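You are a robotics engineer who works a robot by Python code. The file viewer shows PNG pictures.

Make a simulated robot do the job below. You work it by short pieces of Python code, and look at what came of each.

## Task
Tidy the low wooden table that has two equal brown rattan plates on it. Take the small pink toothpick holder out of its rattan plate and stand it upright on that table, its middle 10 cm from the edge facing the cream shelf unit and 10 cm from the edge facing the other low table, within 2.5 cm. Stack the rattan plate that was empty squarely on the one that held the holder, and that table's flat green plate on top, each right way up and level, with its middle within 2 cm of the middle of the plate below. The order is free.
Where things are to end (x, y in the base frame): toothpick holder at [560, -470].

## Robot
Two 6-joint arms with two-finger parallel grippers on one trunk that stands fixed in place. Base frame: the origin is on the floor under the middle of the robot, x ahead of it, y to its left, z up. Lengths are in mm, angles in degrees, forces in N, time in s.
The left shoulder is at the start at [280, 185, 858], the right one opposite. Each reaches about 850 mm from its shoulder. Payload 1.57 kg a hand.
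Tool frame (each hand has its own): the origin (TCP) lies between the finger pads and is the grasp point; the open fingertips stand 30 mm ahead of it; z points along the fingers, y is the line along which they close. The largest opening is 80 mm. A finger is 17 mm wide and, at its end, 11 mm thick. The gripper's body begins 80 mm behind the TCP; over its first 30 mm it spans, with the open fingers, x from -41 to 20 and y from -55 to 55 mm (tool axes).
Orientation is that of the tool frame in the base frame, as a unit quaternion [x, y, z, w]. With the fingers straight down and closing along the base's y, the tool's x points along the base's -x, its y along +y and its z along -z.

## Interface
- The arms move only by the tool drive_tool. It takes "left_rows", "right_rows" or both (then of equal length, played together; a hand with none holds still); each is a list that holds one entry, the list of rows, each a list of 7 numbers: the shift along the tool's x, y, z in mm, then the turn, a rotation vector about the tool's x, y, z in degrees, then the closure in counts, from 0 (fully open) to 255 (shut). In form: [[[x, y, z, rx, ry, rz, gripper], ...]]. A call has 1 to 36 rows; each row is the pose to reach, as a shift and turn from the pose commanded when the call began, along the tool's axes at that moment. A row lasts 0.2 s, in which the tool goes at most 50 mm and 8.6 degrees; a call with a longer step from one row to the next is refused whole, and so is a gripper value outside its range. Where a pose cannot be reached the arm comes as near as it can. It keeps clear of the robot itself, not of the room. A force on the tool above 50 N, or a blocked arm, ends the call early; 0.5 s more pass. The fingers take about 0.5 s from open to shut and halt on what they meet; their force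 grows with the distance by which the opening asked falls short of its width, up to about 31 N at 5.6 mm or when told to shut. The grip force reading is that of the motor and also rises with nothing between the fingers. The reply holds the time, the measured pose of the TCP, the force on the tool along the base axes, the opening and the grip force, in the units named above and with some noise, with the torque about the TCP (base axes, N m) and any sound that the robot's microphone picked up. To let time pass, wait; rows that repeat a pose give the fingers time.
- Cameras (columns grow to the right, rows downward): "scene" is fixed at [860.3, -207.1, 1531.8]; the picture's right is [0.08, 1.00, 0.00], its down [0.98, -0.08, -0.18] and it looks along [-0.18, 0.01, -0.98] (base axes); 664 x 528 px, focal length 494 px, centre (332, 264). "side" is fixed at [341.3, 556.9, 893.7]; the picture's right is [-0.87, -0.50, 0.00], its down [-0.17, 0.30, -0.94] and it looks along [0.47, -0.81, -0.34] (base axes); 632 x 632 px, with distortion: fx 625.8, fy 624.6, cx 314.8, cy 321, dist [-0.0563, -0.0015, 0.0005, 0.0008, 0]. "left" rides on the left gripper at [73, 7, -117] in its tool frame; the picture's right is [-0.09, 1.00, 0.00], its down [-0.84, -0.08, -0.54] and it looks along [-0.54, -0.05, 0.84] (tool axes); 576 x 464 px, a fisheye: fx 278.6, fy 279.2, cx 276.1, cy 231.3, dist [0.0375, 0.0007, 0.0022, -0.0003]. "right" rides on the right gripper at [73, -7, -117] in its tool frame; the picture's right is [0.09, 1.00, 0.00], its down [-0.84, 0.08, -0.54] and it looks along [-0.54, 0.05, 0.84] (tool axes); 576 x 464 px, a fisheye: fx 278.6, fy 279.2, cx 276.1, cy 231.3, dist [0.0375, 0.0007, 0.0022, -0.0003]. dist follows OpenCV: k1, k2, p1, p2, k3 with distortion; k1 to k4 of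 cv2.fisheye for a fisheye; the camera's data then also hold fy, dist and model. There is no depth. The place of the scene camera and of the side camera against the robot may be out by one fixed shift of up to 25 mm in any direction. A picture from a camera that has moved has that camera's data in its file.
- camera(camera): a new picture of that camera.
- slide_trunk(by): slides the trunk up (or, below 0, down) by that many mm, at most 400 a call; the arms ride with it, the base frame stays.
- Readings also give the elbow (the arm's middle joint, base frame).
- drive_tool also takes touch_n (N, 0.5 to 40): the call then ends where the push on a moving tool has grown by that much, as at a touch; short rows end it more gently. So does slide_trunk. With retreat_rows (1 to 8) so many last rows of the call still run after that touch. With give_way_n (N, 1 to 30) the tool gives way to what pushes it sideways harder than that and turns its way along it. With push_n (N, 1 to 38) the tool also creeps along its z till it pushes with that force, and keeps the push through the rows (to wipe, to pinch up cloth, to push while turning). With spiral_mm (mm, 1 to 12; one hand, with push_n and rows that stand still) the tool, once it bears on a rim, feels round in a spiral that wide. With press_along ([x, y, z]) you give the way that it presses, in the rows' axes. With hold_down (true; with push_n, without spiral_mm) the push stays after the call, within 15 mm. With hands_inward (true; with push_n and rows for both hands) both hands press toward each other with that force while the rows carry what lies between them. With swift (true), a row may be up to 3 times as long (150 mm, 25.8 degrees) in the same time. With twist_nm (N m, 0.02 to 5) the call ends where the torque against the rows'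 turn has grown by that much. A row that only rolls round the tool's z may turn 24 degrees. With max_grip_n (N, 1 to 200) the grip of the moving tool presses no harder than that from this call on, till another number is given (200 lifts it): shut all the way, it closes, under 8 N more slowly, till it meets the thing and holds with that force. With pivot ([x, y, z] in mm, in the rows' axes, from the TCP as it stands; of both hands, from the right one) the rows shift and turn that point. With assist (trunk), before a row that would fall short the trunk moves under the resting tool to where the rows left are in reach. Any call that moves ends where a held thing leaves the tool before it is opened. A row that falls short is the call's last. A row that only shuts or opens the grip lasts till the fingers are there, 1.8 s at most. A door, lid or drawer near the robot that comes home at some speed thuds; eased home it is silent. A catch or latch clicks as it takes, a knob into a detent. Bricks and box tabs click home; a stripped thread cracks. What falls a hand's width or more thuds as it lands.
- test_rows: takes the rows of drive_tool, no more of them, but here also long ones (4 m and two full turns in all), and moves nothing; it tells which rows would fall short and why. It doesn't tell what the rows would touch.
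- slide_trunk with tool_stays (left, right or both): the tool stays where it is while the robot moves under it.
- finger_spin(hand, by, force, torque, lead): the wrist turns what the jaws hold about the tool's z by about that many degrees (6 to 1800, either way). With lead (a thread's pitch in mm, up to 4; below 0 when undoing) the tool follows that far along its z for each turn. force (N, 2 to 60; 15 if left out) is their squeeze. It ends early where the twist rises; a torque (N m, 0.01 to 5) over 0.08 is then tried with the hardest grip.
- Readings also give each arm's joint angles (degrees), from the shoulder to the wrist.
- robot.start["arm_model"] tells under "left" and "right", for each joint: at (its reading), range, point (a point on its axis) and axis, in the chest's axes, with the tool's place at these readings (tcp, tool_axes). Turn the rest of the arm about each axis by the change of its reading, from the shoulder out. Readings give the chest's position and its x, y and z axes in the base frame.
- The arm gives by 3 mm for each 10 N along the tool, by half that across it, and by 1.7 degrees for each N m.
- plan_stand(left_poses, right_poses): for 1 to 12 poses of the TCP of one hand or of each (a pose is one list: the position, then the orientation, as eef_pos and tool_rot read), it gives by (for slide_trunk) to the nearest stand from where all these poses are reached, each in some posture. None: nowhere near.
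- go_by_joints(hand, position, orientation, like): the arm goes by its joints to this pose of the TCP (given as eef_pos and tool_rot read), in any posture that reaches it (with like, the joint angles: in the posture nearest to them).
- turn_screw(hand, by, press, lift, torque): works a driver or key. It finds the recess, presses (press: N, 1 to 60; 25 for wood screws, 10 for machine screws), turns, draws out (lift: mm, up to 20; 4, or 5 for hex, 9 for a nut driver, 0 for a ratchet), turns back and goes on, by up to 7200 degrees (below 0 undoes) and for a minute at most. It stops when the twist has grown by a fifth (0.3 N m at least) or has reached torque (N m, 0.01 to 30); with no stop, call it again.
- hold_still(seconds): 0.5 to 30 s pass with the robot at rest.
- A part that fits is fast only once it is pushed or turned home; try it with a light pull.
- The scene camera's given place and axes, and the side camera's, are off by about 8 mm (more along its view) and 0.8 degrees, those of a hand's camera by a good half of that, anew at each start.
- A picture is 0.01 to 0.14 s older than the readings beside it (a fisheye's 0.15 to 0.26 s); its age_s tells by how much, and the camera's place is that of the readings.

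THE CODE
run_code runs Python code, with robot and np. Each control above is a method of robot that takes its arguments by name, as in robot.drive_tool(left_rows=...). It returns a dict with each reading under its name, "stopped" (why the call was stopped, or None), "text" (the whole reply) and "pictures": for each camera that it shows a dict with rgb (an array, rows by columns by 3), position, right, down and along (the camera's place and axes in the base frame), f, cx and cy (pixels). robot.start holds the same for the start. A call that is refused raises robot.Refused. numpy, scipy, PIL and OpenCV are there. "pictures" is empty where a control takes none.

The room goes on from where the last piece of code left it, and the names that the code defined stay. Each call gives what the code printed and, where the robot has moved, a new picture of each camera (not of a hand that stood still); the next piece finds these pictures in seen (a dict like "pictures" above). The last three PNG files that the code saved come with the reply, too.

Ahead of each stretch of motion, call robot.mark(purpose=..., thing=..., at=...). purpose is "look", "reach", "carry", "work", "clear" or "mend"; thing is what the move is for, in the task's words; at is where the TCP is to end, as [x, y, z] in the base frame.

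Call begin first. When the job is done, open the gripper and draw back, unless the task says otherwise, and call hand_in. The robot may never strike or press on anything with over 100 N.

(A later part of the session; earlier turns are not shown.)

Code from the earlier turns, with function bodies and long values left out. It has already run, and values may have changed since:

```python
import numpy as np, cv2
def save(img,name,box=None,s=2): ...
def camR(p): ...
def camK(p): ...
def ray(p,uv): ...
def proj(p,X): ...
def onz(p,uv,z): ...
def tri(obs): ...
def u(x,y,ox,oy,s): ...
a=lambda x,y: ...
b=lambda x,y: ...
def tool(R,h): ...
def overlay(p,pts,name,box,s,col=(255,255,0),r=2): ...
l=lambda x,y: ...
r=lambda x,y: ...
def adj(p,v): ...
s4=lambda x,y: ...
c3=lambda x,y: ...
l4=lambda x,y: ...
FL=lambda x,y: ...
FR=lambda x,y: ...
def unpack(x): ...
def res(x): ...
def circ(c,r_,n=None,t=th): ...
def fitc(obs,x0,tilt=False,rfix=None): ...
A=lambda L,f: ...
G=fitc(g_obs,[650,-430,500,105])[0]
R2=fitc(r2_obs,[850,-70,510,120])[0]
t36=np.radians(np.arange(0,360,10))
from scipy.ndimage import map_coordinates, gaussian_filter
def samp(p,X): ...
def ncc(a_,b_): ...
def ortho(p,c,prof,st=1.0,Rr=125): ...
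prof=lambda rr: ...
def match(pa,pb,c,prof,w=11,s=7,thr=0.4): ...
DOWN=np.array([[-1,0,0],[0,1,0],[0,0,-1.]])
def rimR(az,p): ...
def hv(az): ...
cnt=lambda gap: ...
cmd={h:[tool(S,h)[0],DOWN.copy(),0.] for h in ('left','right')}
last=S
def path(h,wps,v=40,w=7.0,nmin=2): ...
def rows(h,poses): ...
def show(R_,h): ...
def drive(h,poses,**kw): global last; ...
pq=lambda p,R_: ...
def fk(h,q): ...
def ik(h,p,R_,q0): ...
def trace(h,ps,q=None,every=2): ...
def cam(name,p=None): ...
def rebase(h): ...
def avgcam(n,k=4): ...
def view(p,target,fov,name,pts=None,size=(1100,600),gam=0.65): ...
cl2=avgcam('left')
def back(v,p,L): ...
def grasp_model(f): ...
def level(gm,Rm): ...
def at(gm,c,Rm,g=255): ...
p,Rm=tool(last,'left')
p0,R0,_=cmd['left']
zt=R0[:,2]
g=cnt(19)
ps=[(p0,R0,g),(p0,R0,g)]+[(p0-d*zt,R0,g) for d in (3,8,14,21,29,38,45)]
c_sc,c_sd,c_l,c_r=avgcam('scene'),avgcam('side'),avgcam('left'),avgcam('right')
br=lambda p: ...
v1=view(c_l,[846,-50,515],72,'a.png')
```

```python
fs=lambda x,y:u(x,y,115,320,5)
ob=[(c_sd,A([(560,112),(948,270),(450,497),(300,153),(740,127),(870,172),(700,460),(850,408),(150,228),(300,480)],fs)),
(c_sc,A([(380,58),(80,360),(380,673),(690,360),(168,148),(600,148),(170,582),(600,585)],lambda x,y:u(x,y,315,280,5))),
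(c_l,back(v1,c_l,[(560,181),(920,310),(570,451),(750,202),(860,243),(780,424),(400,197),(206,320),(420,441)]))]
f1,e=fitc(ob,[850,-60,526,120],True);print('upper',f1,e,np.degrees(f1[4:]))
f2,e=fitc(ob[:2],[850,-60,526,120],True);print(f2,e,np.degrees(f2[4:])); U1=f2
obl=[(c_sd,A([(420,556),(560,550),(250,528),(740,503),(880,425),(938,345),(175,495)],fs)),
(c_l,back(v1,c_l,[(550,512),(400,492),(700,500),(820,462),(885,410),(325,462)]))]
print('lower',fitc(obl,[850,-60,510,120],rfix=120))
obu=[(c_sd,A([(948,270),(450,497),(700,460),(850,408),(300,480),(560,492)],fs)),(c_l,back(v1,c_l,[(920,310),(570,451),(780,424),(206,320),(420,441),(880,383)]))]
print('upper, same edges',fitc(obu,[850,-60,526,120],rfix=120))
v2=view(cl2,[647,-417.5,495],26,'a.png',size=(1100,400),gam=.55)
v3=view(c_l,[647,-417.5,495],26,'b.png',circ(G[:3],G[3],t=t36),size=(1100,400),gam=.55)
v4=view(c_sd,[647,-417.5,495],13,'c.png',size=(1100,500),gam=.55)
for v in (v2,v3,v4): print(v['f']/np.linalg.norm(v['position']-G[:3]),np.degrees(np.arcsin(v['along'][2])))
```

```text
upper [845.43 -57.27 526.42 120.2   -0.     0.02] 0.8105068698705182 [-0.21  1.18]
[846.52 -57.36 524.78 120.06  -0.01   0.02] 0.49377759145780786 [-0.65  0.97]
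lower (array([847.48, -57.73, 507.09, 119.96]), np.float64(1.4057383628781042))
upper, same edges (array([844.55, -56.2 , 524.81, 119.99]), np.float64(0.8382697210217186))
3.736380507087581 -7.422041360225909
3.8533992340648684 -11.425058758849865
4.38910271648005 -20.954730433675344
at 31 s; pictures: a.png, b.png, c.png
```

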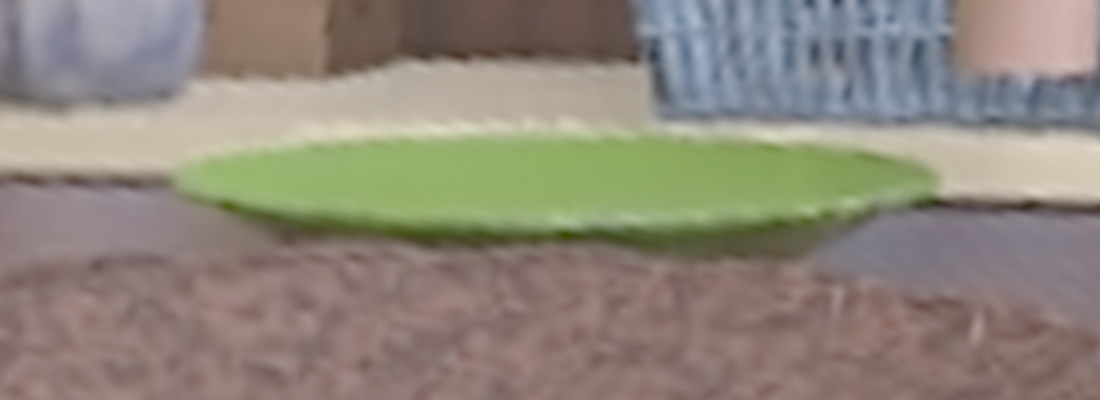

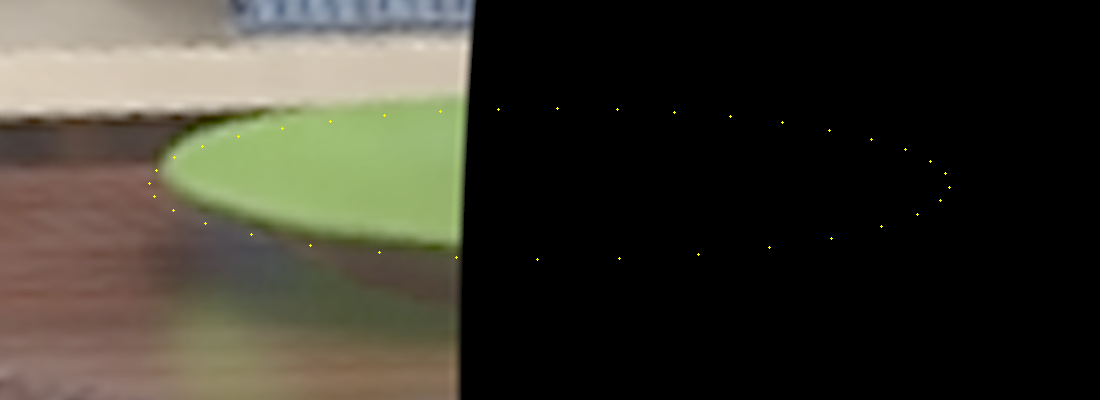

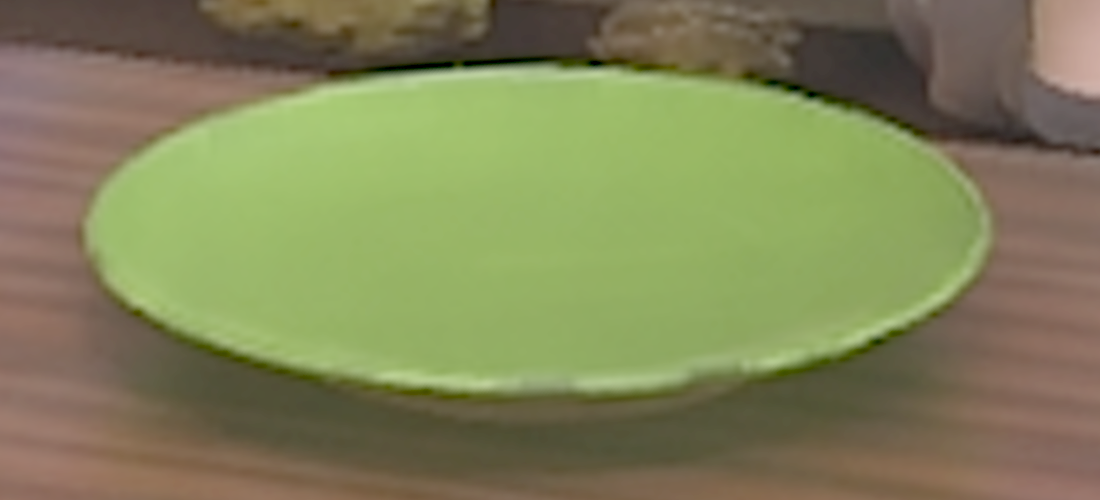

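```python
AG=-80; RG=rimR(AG,28); rebase('left')
pre=np.r_[G[:2],530]-145*hv(AG)
ps=path('left',[([745,70,592],rimR(AG,28),cnt(20)),([650,-120,585],RG,cnt(20)),(pre,RG,cnt(20))],v=38)
trace('left',ps,every=3)
t_=robot.test_rows(left_rows=rows('left',ps+[(np.r_[G[:2],511]-110*hv(AG),RG,cnt(20))]))['text']; print(t_,len(ps))
robot.mark(purpose='reach',thing='flat green plate',at=[*map(float,(np.r_[G[:2],511]-110*hv(AG)).round())])
if 'every row' in t_: R_=drive('left',ps)
```

```text
0 [814.  89. 569.] [ 11.  77.  -0.  71.  72.  68. -51.] 0.0 elb [602. 249. 900.] wr [785. 286. 674.]
3 [732.  61. 592.] [ 10.  64.   0. 100.  82.  63. -72.] 0.0 elb [587. 238. 969.] wr [698. 257. 698.]
6 [678. -31. 589.] [ -3.  62.   0. 114. 101.  61. -85.] 0.0 elb [586. 168. 983.] wr [644. 164. 695.]
9 [ 645. -139.  583.] [-21.  63.   0. 115. 120.  61. -88.] 0.0 elb [567.  73. 978.] wr [611.  57. 688.]
12 [ 625. -238.  548.] [-36.  70.   0. 105. 134.  58. -85.] 0.0 elb [539.  -4. 940.] wr [591. -42. 653.]
14 [ 622. -275.  530.] [-41.  74.   0.  98. 137.  55. -83.] 0.0 elb [527. -27. 918.] wr [588. -79. 636.]
every row is in reach 15
stopped None t 34.8 {'eef_pos': [622.6, -274.4, 526.6], 'tool_rot': [-0.075, 0.854, -0.513, 0.043], 'force': [-0.4, 0.0, -0.8], 'moment': [-0.02, 0.0, 0.01], 'finger_gap': 19.6, 'grip_force': 0.0, 'joint angles': [-40.5, 73.7, 0.0, 97.4, 136.7, 55.2, -83.0]} [280.2, -0.3, 858.7]
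 err [ 0.5  0.3 -3.4] [-0.    0.2  -0.08]
at 35 s; pictures: scene, left, side
```

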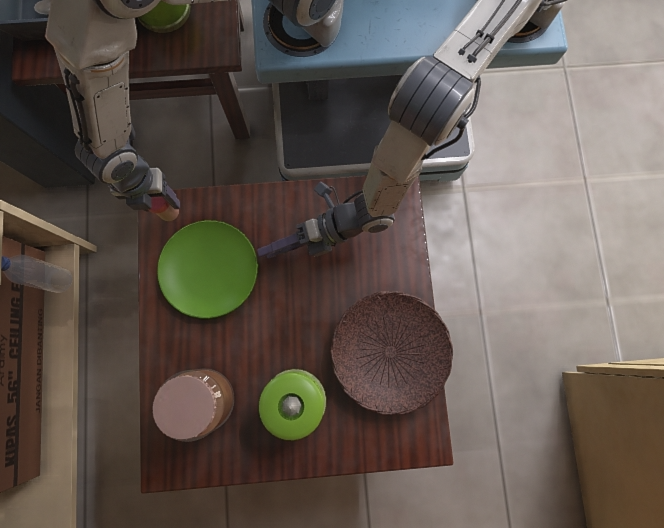

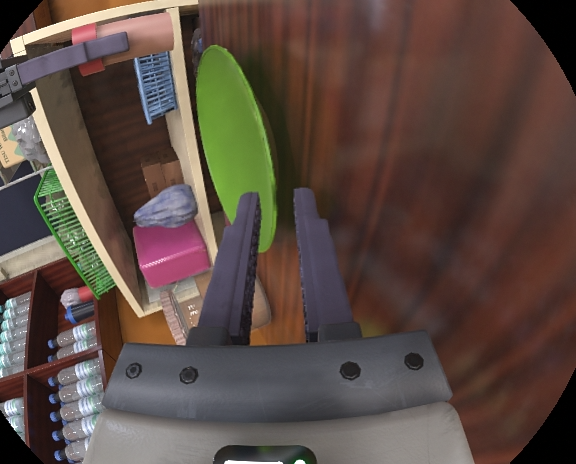

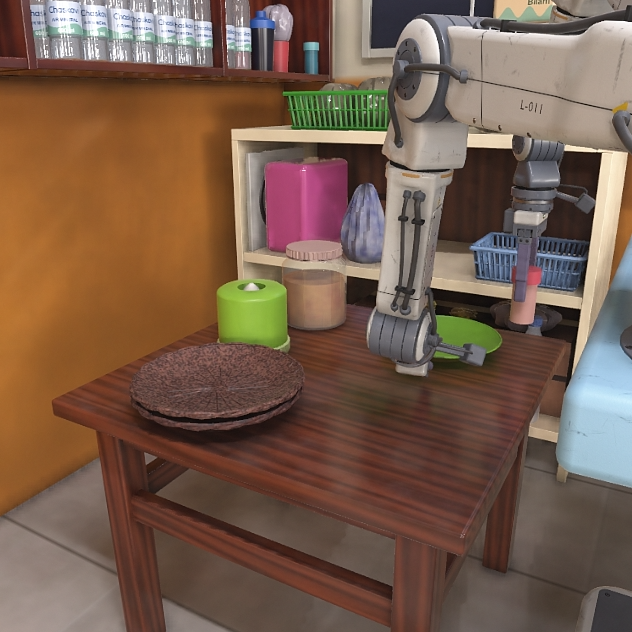

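```python
c_l=avgcam('left')
v1=view(c_l,[645,-400,498],62,'a.png',circ(G[:3],G[3],t=t36))
p,Rm=tool(last,'left'); rimp=G[:3]-G[3]*hv(AG); print('rim in tool',Rm.T@(rimp-p))
overlay(c_l,np.array([rimp]+[p+Rm@[x,y,30] for x in (-8.5,8.5) for y in (-9.8,9.8,20.8)]),'b.png',(200,150,360,280),6)
```

```text
rim in tool [ 0.4   1.18 49.02]
at 35 s; pictures: a.png, b.png
```

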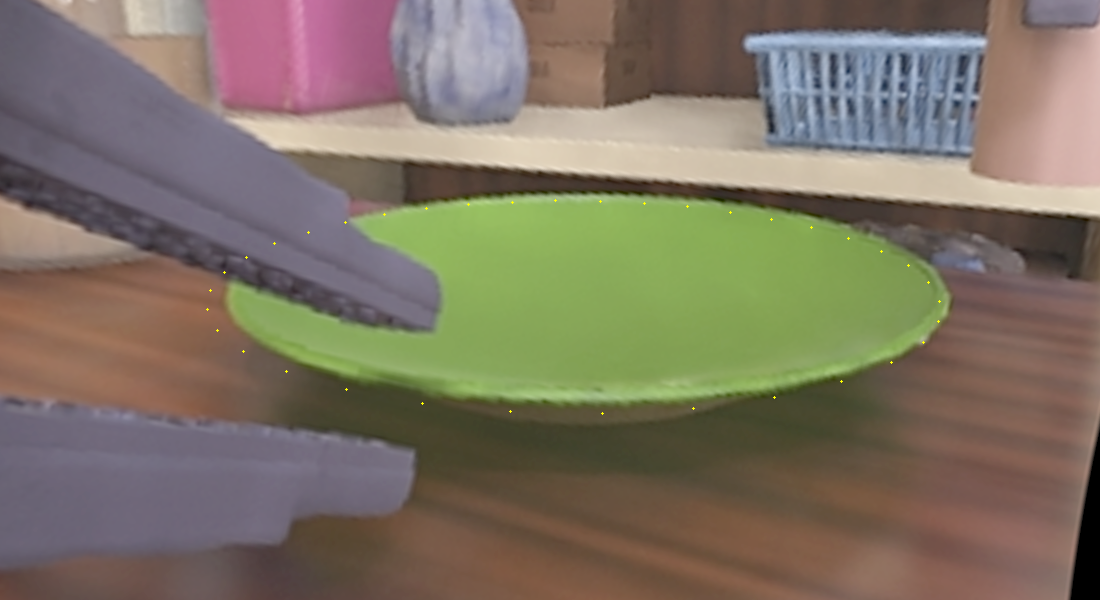

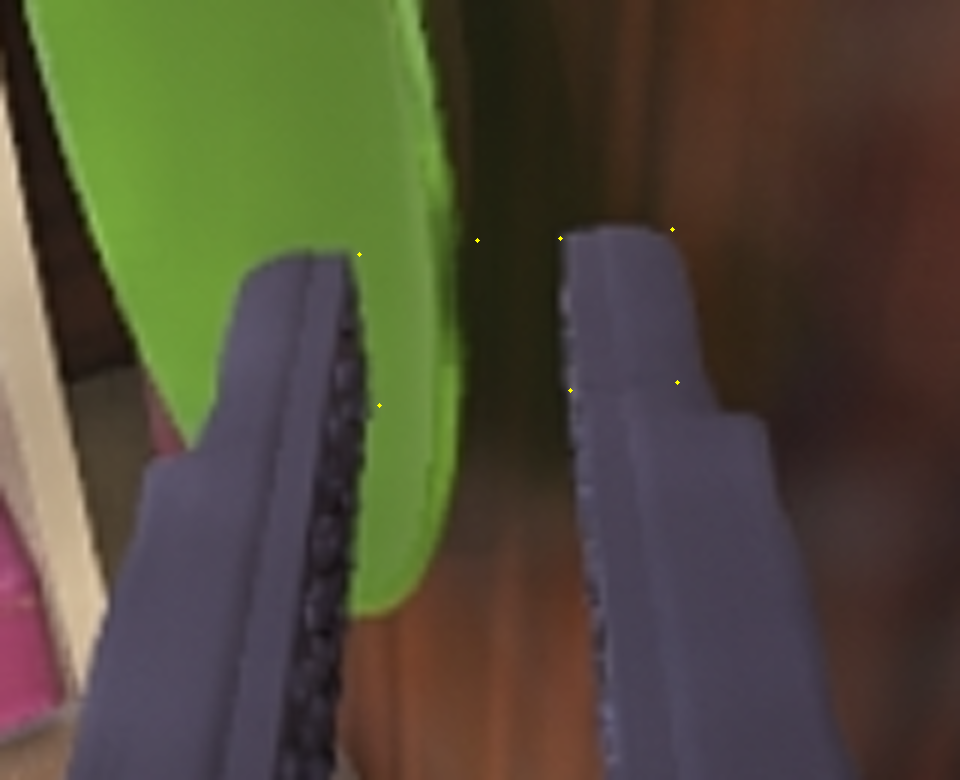

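```python
ob=[(c_l,back(v1,c_l,[(580,196),(949,300),(580,397),(750,207),(870,235),(780,380),(890,350),(400,212),(228,300),(420,383),(300,354)]))]
Gl,e=fitc(ob,G,rfix=102); print(Gl,e,G)
Gt,e=fitc(ob,G,True,rfix=102); print(Gt,e)
for g_ in (Gl,Gt):
    cpts=circ(g_[:3],102.5,[g_[4],g_[5],1] if len(g_)>4 else None); q=(cpts-p)@Rm; print(q[q[:,2].argmin()])
```

```text
[ 645.83 -422.68  504.19  102.  ] 0.5350639758719835 [ 647.28 -417.5   502.53  102.5 ]
[ 645.54 -422.67  503.91  102.      0.01    0.  ] 0.23423619334885398
[ 2.27 -2.56 52.52]
[ 3.45 -2.45 52.52]
at 35 s; pictures: none, as the robot has not moved
```

```python
rebase('left'); p0=cmd['left'][0]
gp=p0+RG@[2,-6.5,43.5]
ps=path('left',[(p0+RG@[1.5,-3.5,22],RG,cnt(20)),(gp,RG,cnt(20))],v=10)
R_=drive('left',ps,touch_n=4)
if not R_['stopped']:
    R_=drive('left',[(gp,RG,255)])
```

```text
stopped None t 37.1 {'eef_pos': [628.3, -314.6, 513.8], 'tool_rot': [-0.075, 0.855, -0.512, 0.044], 'force': [0.0, -0.4, 0.4], 'moment': [0.03, 0.0, 0.02], 'finger_gap': 19.6, 'grip_force': 0.0, 'joint angles': [-44.2, 77.8, 0.0, 87.5, 137.8, 50.4, -78.7]} [280.2, -0.3, 858.7]
 err [0.47 0.98 1.88] [ 0.16  0.12 -0.03]
stopped None t 37.7 {'eef_pos': [628.2, -314.7, 514.1], 'tool_rot': [-0.074, 0.856, -0.51, 0.043], 'force': [0.4, 0.2, -0.3], 'moment': [0.09, 0.01, -0.01], 'finger_gap': 2.0, 'grip_force': 31.0, 'joint angles': [-44.3, 77.6, 0.0, 87.6, 137.8, 50.1, -78.6]} [280.2, -0.3, 858.6]
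 err [0.37 0.88 2.18] [ 0.41  0.18 -0.18]
at 38 s; pictures: scene, left, side
```

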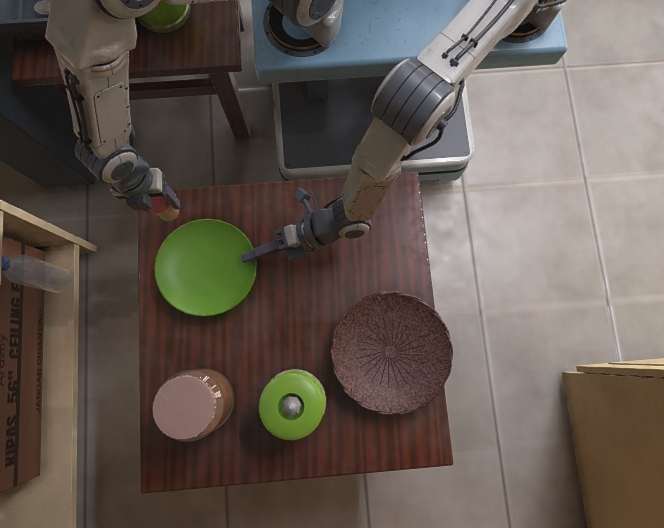

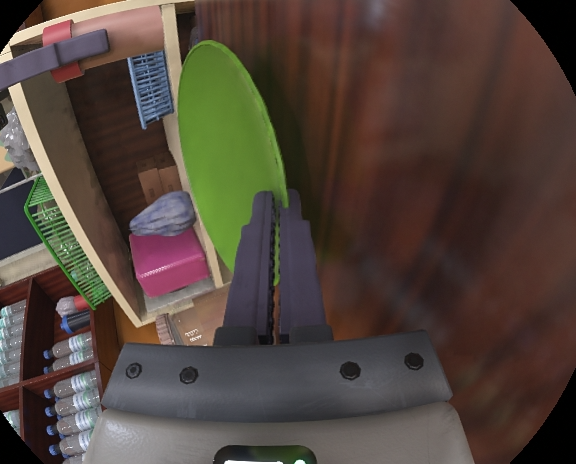

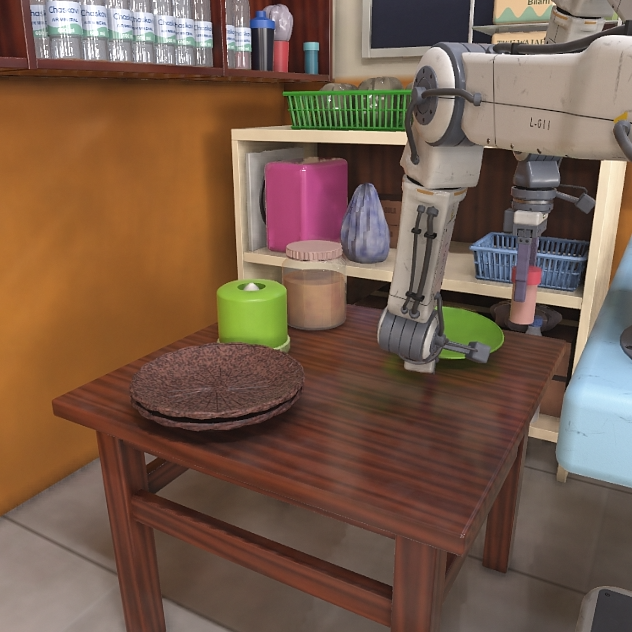

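```python
def green_edges(p,f,span=7,n=72):
    t=np.radians(np.arange(0,360,360/n)); nn=[f[4],f[5],1]
    q=proj(p,circ(f[:3],f[3],nn,t)); q2=proj(p,circ(f[:3],f[3],nn,t+0.01)); c=q.mean(0)
    I=p['rgb'].astype(float); Gi=I[...,1]-0.5*(I[...,0]+I[...,2]); out=[]
    s=np.arange(-span,span+.01,0.25)
    for a_,b_ in zip(q,q2):
        tg=(b_-a_)/np.linalg.norm(b_-a_); nr=np.array([tg[1],-tg[0]]); nr*=np.sign(nr@(a_-c))
        L=a_+s[:,None]*nr; v=map_coordinates(Gi,[L[:,1],L[:,0]],order=1)
        hi,lo=v[:6].mean(),v[-6:].mean()
        if hi<35 or lo>18: continue
        k=np.where(v>(hi+lo)/2)[0].max(); e=L[k]+0.12*nr; o_=e+3*nr
        col=I[int(np.clip(round(o_[1]),0,I.shape[0]-1)),int(np.clip(round(o_[0]),0,I.shape[1]-1))]
        if col[2]>col[0]-2: continue
        out.append(e)
    return np.array(out)
def fit_green(cs,f,spans=(14,7,4)):
    f=np.array(f,float)
    for sp in spans:
        ob=[(p,green_edges(p,f,sp)) for p in cs]; ob=[x for x in ob if len(x[1])]
        f,e=fitc(ob,f,True)
    print(f,round(e,2),np.degrees(f[4:]),[len(x[1]) for x in ob]); return f
c_sc,c_sd,c_l,c_r=avgcam('scene'),avgcam('side'),avgcam('left'),avgcam('right')
f1=fit_green([c_sc,c_sd,c_l],[646,-419,516,102.5,0,0.05])
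f2=fit_green([c_sc,c_sd],f1,(7,4))
pts=circ(f1[:3],f1[3],[f1[4],f1[5],1],t36)
v1=view(c_l,[645,-400,508],75,'a.png',pts); overlay(c_sc,pts,'b.png',(140,200,290,330),5)
```

```text
[ 643.83 -418.27  514.2   103.09   -0.06    0.09] 0.8 [-3.44  4.99] [66, 31, 49]
[ 644.33 -419.05  512.33  102.89   -0.06    0.07] 0.58 [-3.71  4.09] [66, 31]
at 38 s; pictures: a.png, b.png
```

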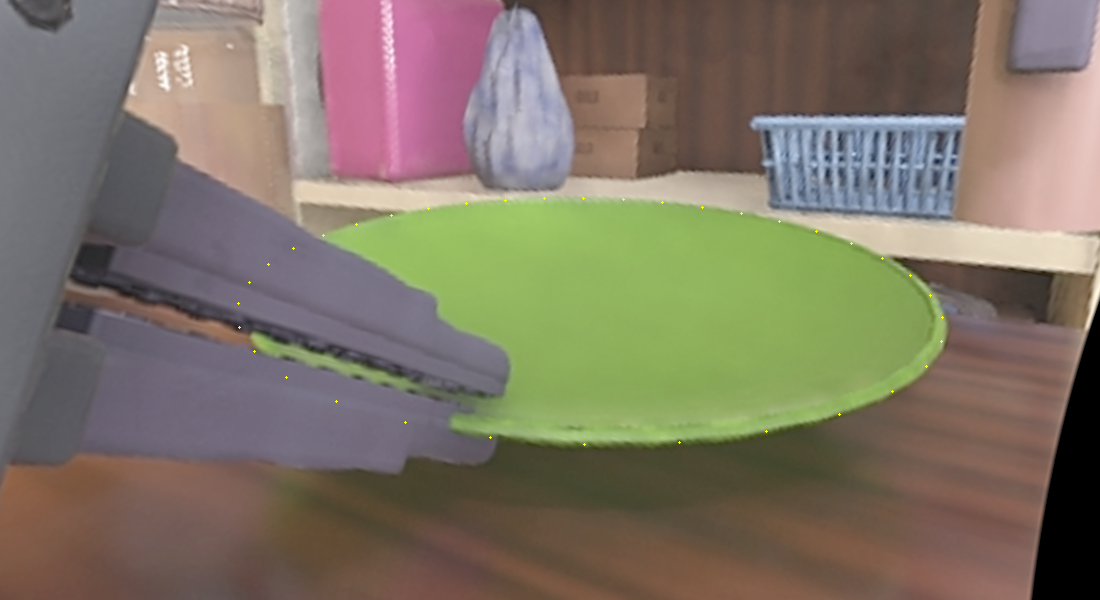

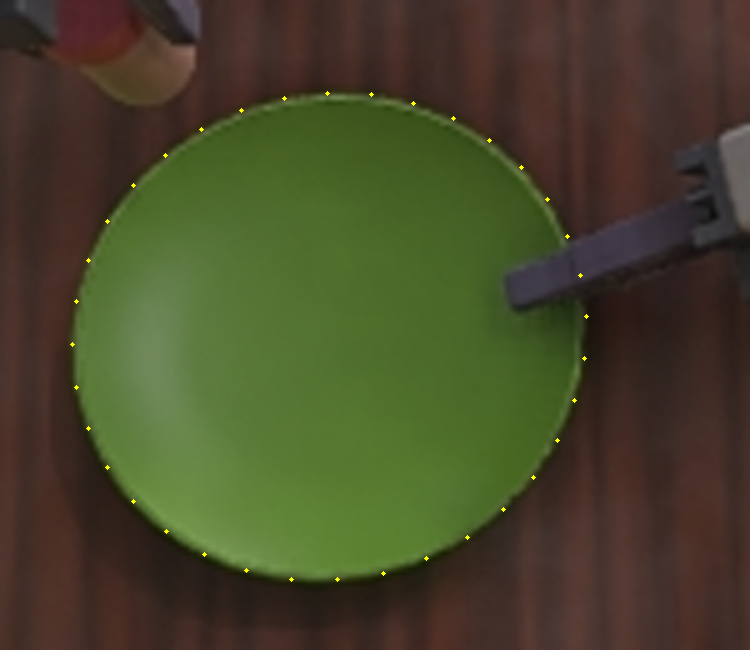

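```python
gm=grasp_model((f1+f2)/2); print(gm); rebase('left')
Ra=level(gm,RG); Rb=level(gm,rimR(-70,28))
TG=np.array([846.3,-57.4])
wps=[at(gm,[652,-404,533],RG),at(gm,[690,-290,555],Ra),at(gm,[738,-168,574],level(gm,rimR(-76,28))),at(gm,[820,-74,572],Rb),at(gm,[*TG,556],Rb)]
ps=path('left',wps,v=26,w=4)
t_=robot.test_rows(left_rows=rows('left',ps))['text']; print(t_,len(ps))
robot.mark(purpose='carry',thing='flat green plate',at=[*map(float,at(gm,[*TG,535],Rb)[0].round())])
if 'every row' in t_: R_=drive('left',ps)
if not R_['stopped']:
    c_sc,c_sd,c_l=avgcam('scene'),avgcam('side'),avgcam('left')
    p,Rm=tool(last,'left'); cc=p+Rm@gm[0]; nn=Rm@gm[1]; print(cc,nn)
    f1=fit_green([c_sc,c_sd,c_l],[*cc,102.5,0,0]); f2=fit_green([c_sc,c_sd],f1,(7,4))
    pts=np.vstack([circ(f1[:3],f1[3],[f1[4],f1[5],1],t36),circ(U1[:3],120,t=t36)])
    v1=view(c_l,[846,-57,535],85,'a.png',pts)
```

```text
(array([  2.08, -49.33,  92.86]), array([ 0.05, -0.83, -0.55]))
every row is in reach 17
stopped None t 41.6 {'eef_pos': [812.5, 42.0, 566.4], 'tool_rot': [-0.165, 0.866, -0.468, 0.064], 'force': [-0.6, 0.7, -0.6], 'moment': [0.03, 0.02, 0.0], 'finger_gap': 2.0, 'grip_force': 31.1, 'joint angles': [4.1, 69.1, 0.0, 86.3, 87.0, 53.8, -57.0]} [280.2, -0.2, 858.6]
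 err [-0.19  0.25  0.39] [ 0.27 -0.27  0.09]
[846.31 -57.05 556.07] [-0. -0.  1.]
[846.58 -56.69 557.39 102.82  -0.    -0.01] 0.61 [-0.05 -0.51] [61, 26, 41]
[846.42 -56.01 555.14 103.34   0.01   0.01] 0.41 [0.49 0.57] [61, 30]
at 42 s; pictures: scene, left, side, a.png
```

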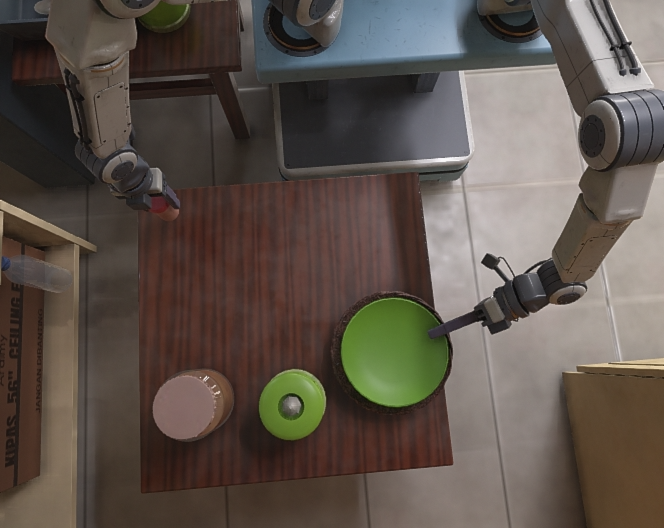

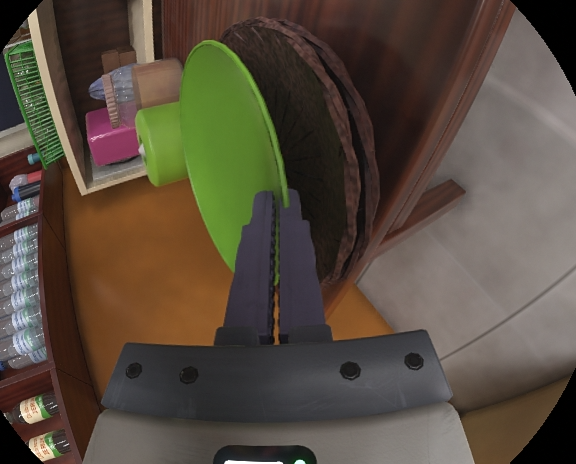

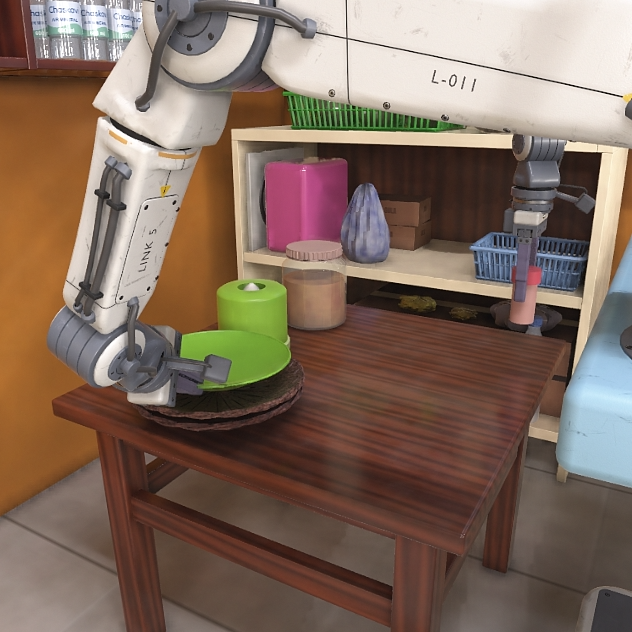

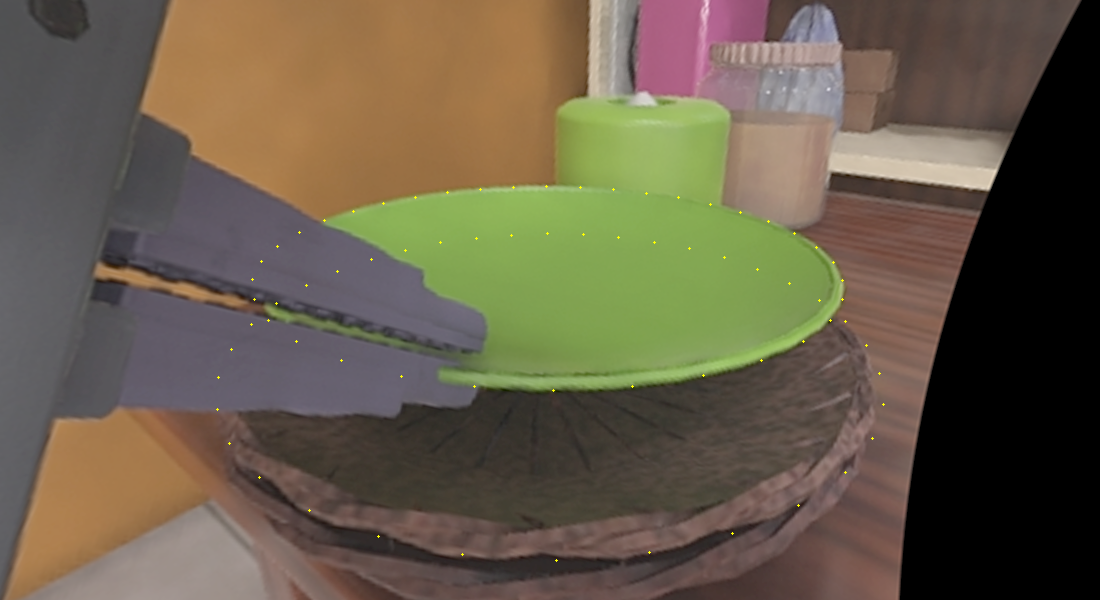

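```python
rebase('left'); p0,R0,_=cmd['left']; d=4*hv(-70)
ps=path('left',[(p0+d+[0,0,-16],R0,255)],v=5)+[(p0+d+[0,0,-z],R0,255) for z in np.arange(18,33,2)]
R_=drive('left',ps,touch_n=2.5)
p,Rm=tool(last,'left'); print(p+Rm@gm[0])
for z,th_ in ((30,11),(10,11),(-5,15)):
    for x in (-8,8):
        q=p+Rm@[x,1+th_,z]; rr=np.hypot(*(q[:2]-TG)); print(z,x,round(rr,1),round(q[2],1),'surface',round(529-(116-rr)*np.tan(np.radians(25)),1))
c_l=avgcam('left'); v1=view(c_l,[830,0,525],60,'a.png')
```

```text
t: 44.5
left_eef_pos: [813.9, 37.2, 542.4]
left_tool_rot: [-0.165, 0.865, -0.47, 0.064]
left_force: [-0.3, -0.4, -0.6]
left_moment: [0.01, 0.03, 0.0]
left_finger_gap: 2.0
left_grip_force: 31.2
left_joint angles: [3.6, 73.3, 0.0, 82.9, 88.1, 53.7, -58.1]
left_elbow: [604.1, 202.6, 916.2]
right_eef_pos: [528.8, -486.0, 603.6]
right_tool_rot: [0.0, 1.0, -0.002, -0.001]
right_force: [-0.5, 0.1, -0.2]
right_moment: [0.01, -0.03, -0.05]
right_finger_gap: 46.7
right_grip_force: 30.4
right_joint angles: [50.2, 41.0, 0.0, 115.8, -0.7, 23.1, -49.6]
right_elbow: [434.9, -370.8, 1083.9]
left joints allow a turn about the tool's z of: [110.0, -230.0]
trunk travel left (down, up): [-453.0, 537.0]
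chest position: [280.2, -0.3, 858.6]
chest axes: [[1.0, 0.0, -0.0001], [0.0, 1.0, 0.0001], [0.0001, -0.0001, 1.0]]
stopped in row 12 (left hand): the force on the tool changed by as much as was asked; the commanded pose now lies on the row's line, as far along as the tool got
stopped stopped in row 12 (left hand): the force on the tool changed by as much as was asked; the commanded pose now lies on the row's line, as far along as the tool got t 44.5 {'eef_pos': [813.9, 37.2, 542.4], 'tool_rot': [-0.165, 0.865, -0.47, 0.064], 'force': [-0.3, -0.4, -0.6], 'moment': [0.01, 0.03, 0.0], 'finger_gap': 2.0, 'grip_force': 31.2, 'joint angles': [3.6, 73.3, 0.0, 82.9, 88.1, 53.7, -58.1]} [280.2, -0.3, 858.6]
 err [ 0.03 -1.04  8.  ] [ 0.02 -0.31  0.1 ]
[847.73 -61.89 532.54]
30 -8 82.0 515.5 surface 513.2
30 8 81.8 516.2 surface 513.1
10 -8 98.7 526.5 surface 520.9
10 8 98.4 527.2 surface 520.8
-5 -8 113.4 531.5 surface 527.8
-5 8 113.1 532.2 surface 527.7
at 45 s; pictures: scene, left, side, a.png
```

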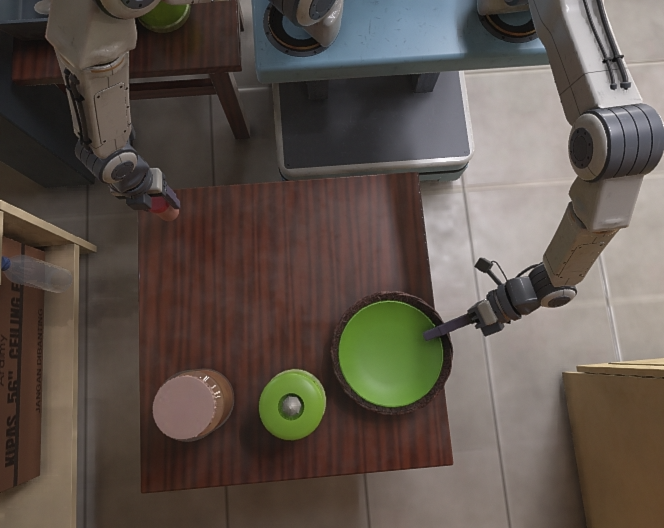

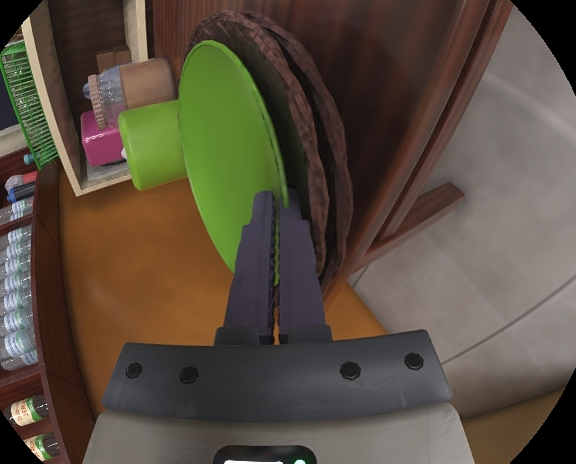

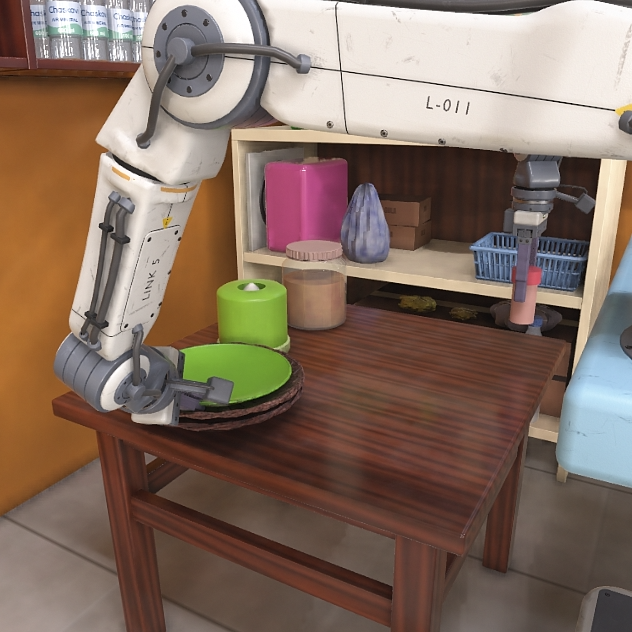

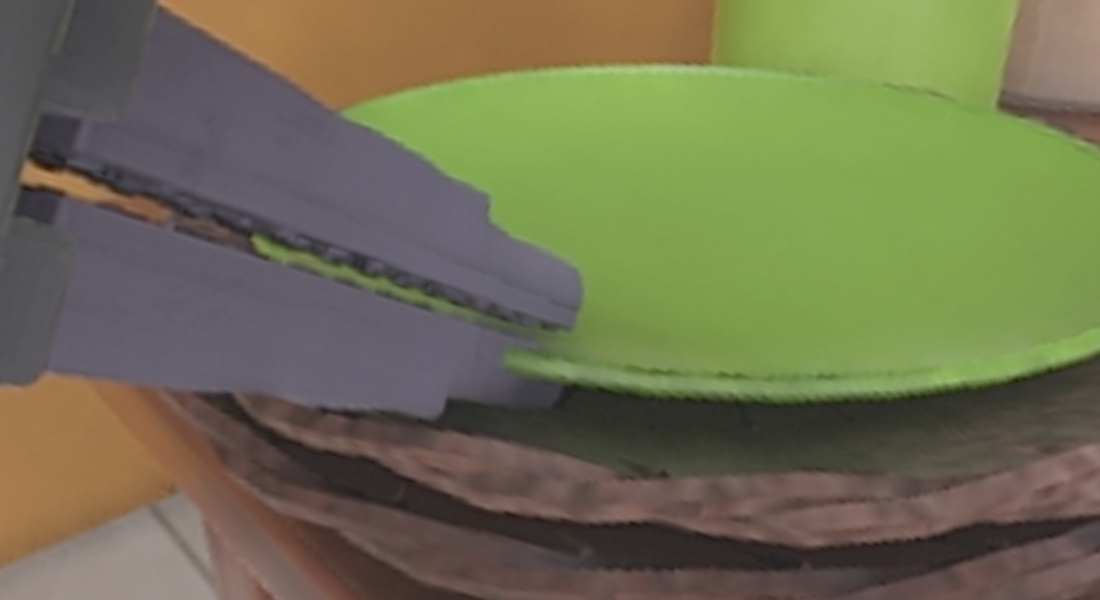

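```python
p0,R0,_=cmd['left']; g=cnt(14)
p1=p0+R0@[0,-4,0]
out=-hv(-70)*np.cos(np.radians(30))+np.array([0,0,np.sin(np.radians(30))])
ps=[(p1,R0,g),(p1,R0,g),(p1,R0,g)]+[(p1+d*out,R0,g) for d in (3,8,15,24,36,54,78,100,110)]
robot.mark(purpose='clear',thing='flat green plate',at=[*map(float,ps[-1][0].round())])
R_=drive('left',ps)
c_sc,c_sd,c_l=avgcam('scene'),avgcam('side'),avgcam('left')
f1=fit_green([c_sc,c_sd,c_l],[846,-57,532,102.5,0,0]); f2=fit_green([c_sc,c_sd],f1,(7,4))
pts=np.vstack([circ(f1[:3],f1[3],[f1[4],f1[5],1],t36),circ(U1[:3],120,t=t36)])
v1=view(c_l,[846,-57,520],62,'a.png',pts); overlay(c_sd,pts,'b.png',(115,320,325,450),5); overlay(c_sc,pts,'c.png',(315,280,465,430),5)
```

```text
stopped None t 47.4 {'eef_pos': [784.8, 123.0, 599.1], 'tool_rot': [-0.166, 0.865, -0.469, 0.065], 'force': [-0.1, 0.2, 0.8], 'moment': [0.0, -0.02, -0.01], 'finger_gap': 14.1, 'grip_force': 0.1, 'joint angles': [14.7, 62.8, 0.0, 93.5, 78.5, 58.1, -58.8]} [280.2, -0.3, 858.6]
 err [ 2.58 -1.7  -1.64] [ 0.11 -0.03  0.16]
[845.02 -54.66 531.99 103.08   0.     0.01] 0.53 [0.04 0.56] [72, 43, 50]
[845.49 -54.38 530.91 102.86  -0.    -0.  ] 0.41 [-0.27 -0.02] [72, 44]
at 47 s; pictures: scene, left, side, a.png, b.png, c.png
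```

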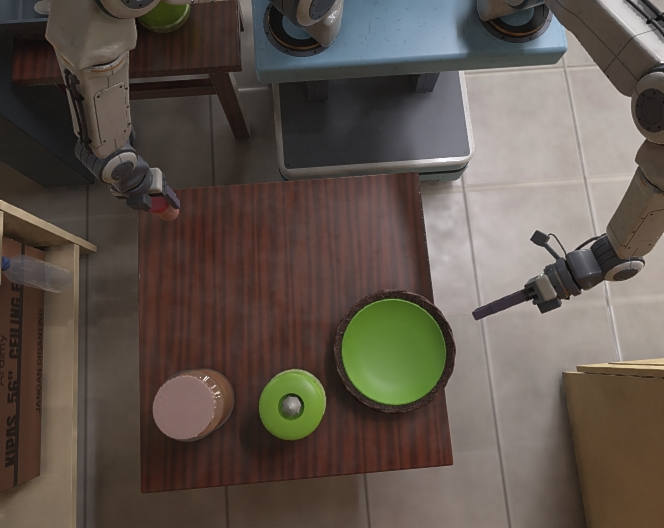

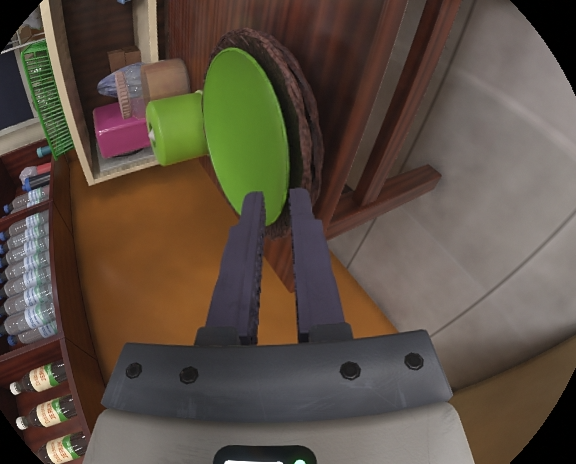

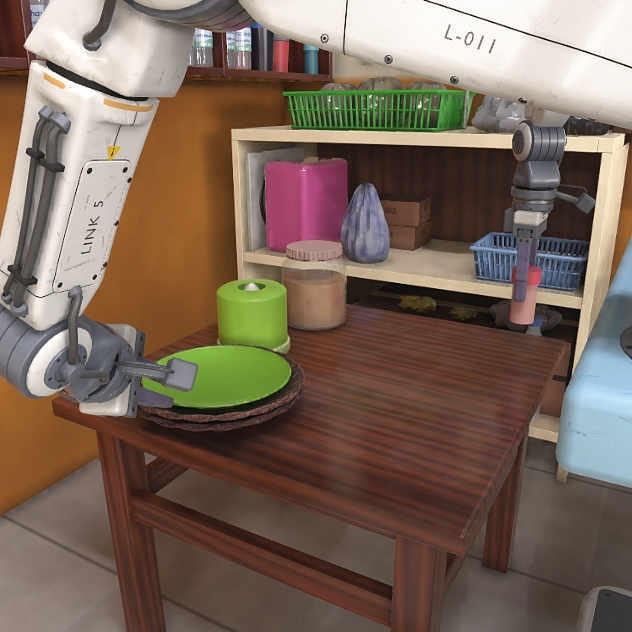

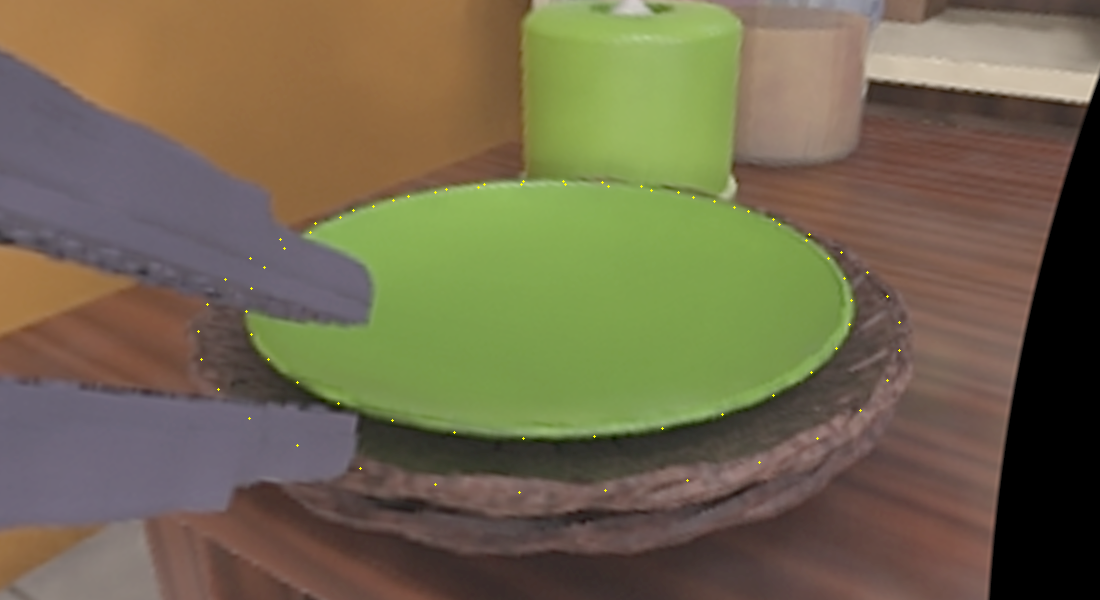

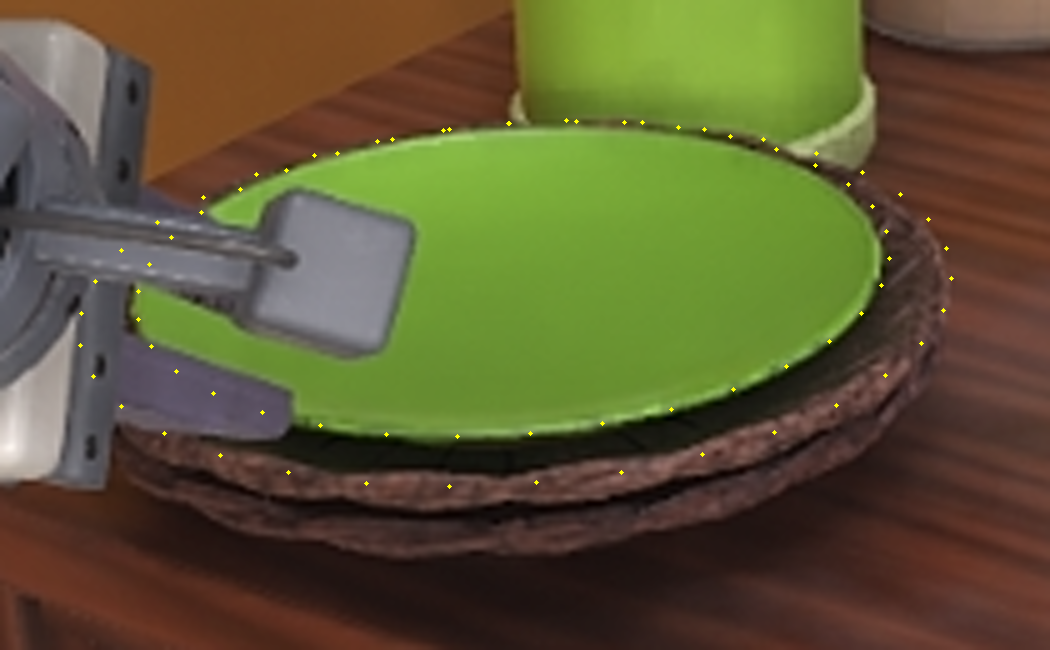

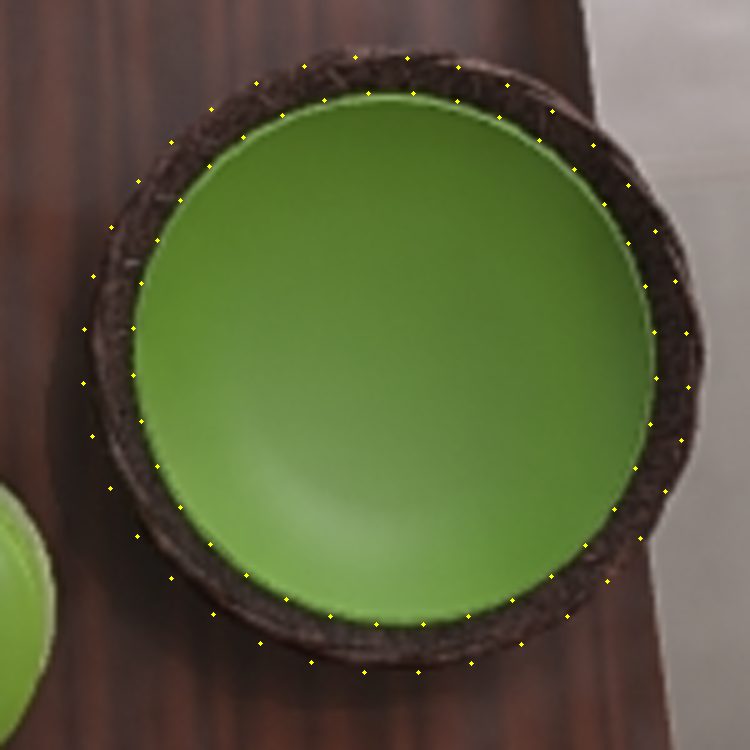

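```python
robot.mark(purpose='carry',thing='toothpick holder',at=[561.5,-470,553])
rebase('right')
ps=path('right',[([556,-472.5,585],DOWN,255),([561.5,-470,560],DOWN,255)],v=10)+[(np.array([561.5,-470,z]),DOWN,255) for z in (557.5,555.5,554,552.5,551)]
R_=drive('right',ps,touch_n=3)
```

```text
t: 51.7
left_eef_pos: [784.8, 123.3, 599.5]
left_tool_rot: [-0.165, 0.865, -0.469, 0.064]
left_force: [-0.3, -0.4, -0.6]
left_moment: [0.0, -0.01, 0.0]
left_finger_gap: 14.1
left_grip_force: 0.0
left_joint angles: [14.7, 62.7, 0.0, 93.4, 78.3, 58.1, -58.7]
left_elbow: [578.6, 264.6, 981.7]
right_eef_pos: [561.1, -469.7, 553.2]
right_tool_rot: [0.0, 1.0, -0.002, -0.001]
right_force: [0.7, 0.2, 1.0]
right_moment: [0.04, 0.0, -0.03]
right_finger_gap: 46.7
right_grip_force: 31.2
right_joint angles: [45.2, 49.8, 0.0, 111.7, -0.8, 18.4, -44.5]
right_elbow: [472.9, -379.9, 1040.4]
right joints allow a turn about the tool's z of: [210.0, -130.0]
trunk travel left (down, up): [-453.0, 537.0]
chest position: [280.2, -0.2, 858.6]
chest axes: [[1.0, 0.0, -0.0001], [0.0, 1.0, 0.0], [0.0001, 0.0, 1.0]]
stopped in row 13 (right hand): the force on the tool changed by as much as was asked; the commanded pose now lies on the row's line, as far along as the tool got
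stopped stopped in row 13 (right hand): the force on the tool changed by as much as was asked; the commanded pose now lies on the row's line, as far along as the tool got t 51.7 {'eef_pos': [561.1, -469.7, 553.2], 'tool_rot': [0.0, 1.0, -0.002, -0.001], 'force': [0.7, 0.2, 1.0], 'moment': [0.04, 0.0, -0.03], 'finger_gap': 46.7, 'grip_force': 31.2, 'joint angles': [45.2, 49.8, 0.0, 111.7, -0.8, 18.4, -44.5]} [280.2, -0.2, 858.6]
 err [-0.4  0.3  2.2] [-0.23  0.11  0.  ]
at 52 s; pictures: scene, right, side
```

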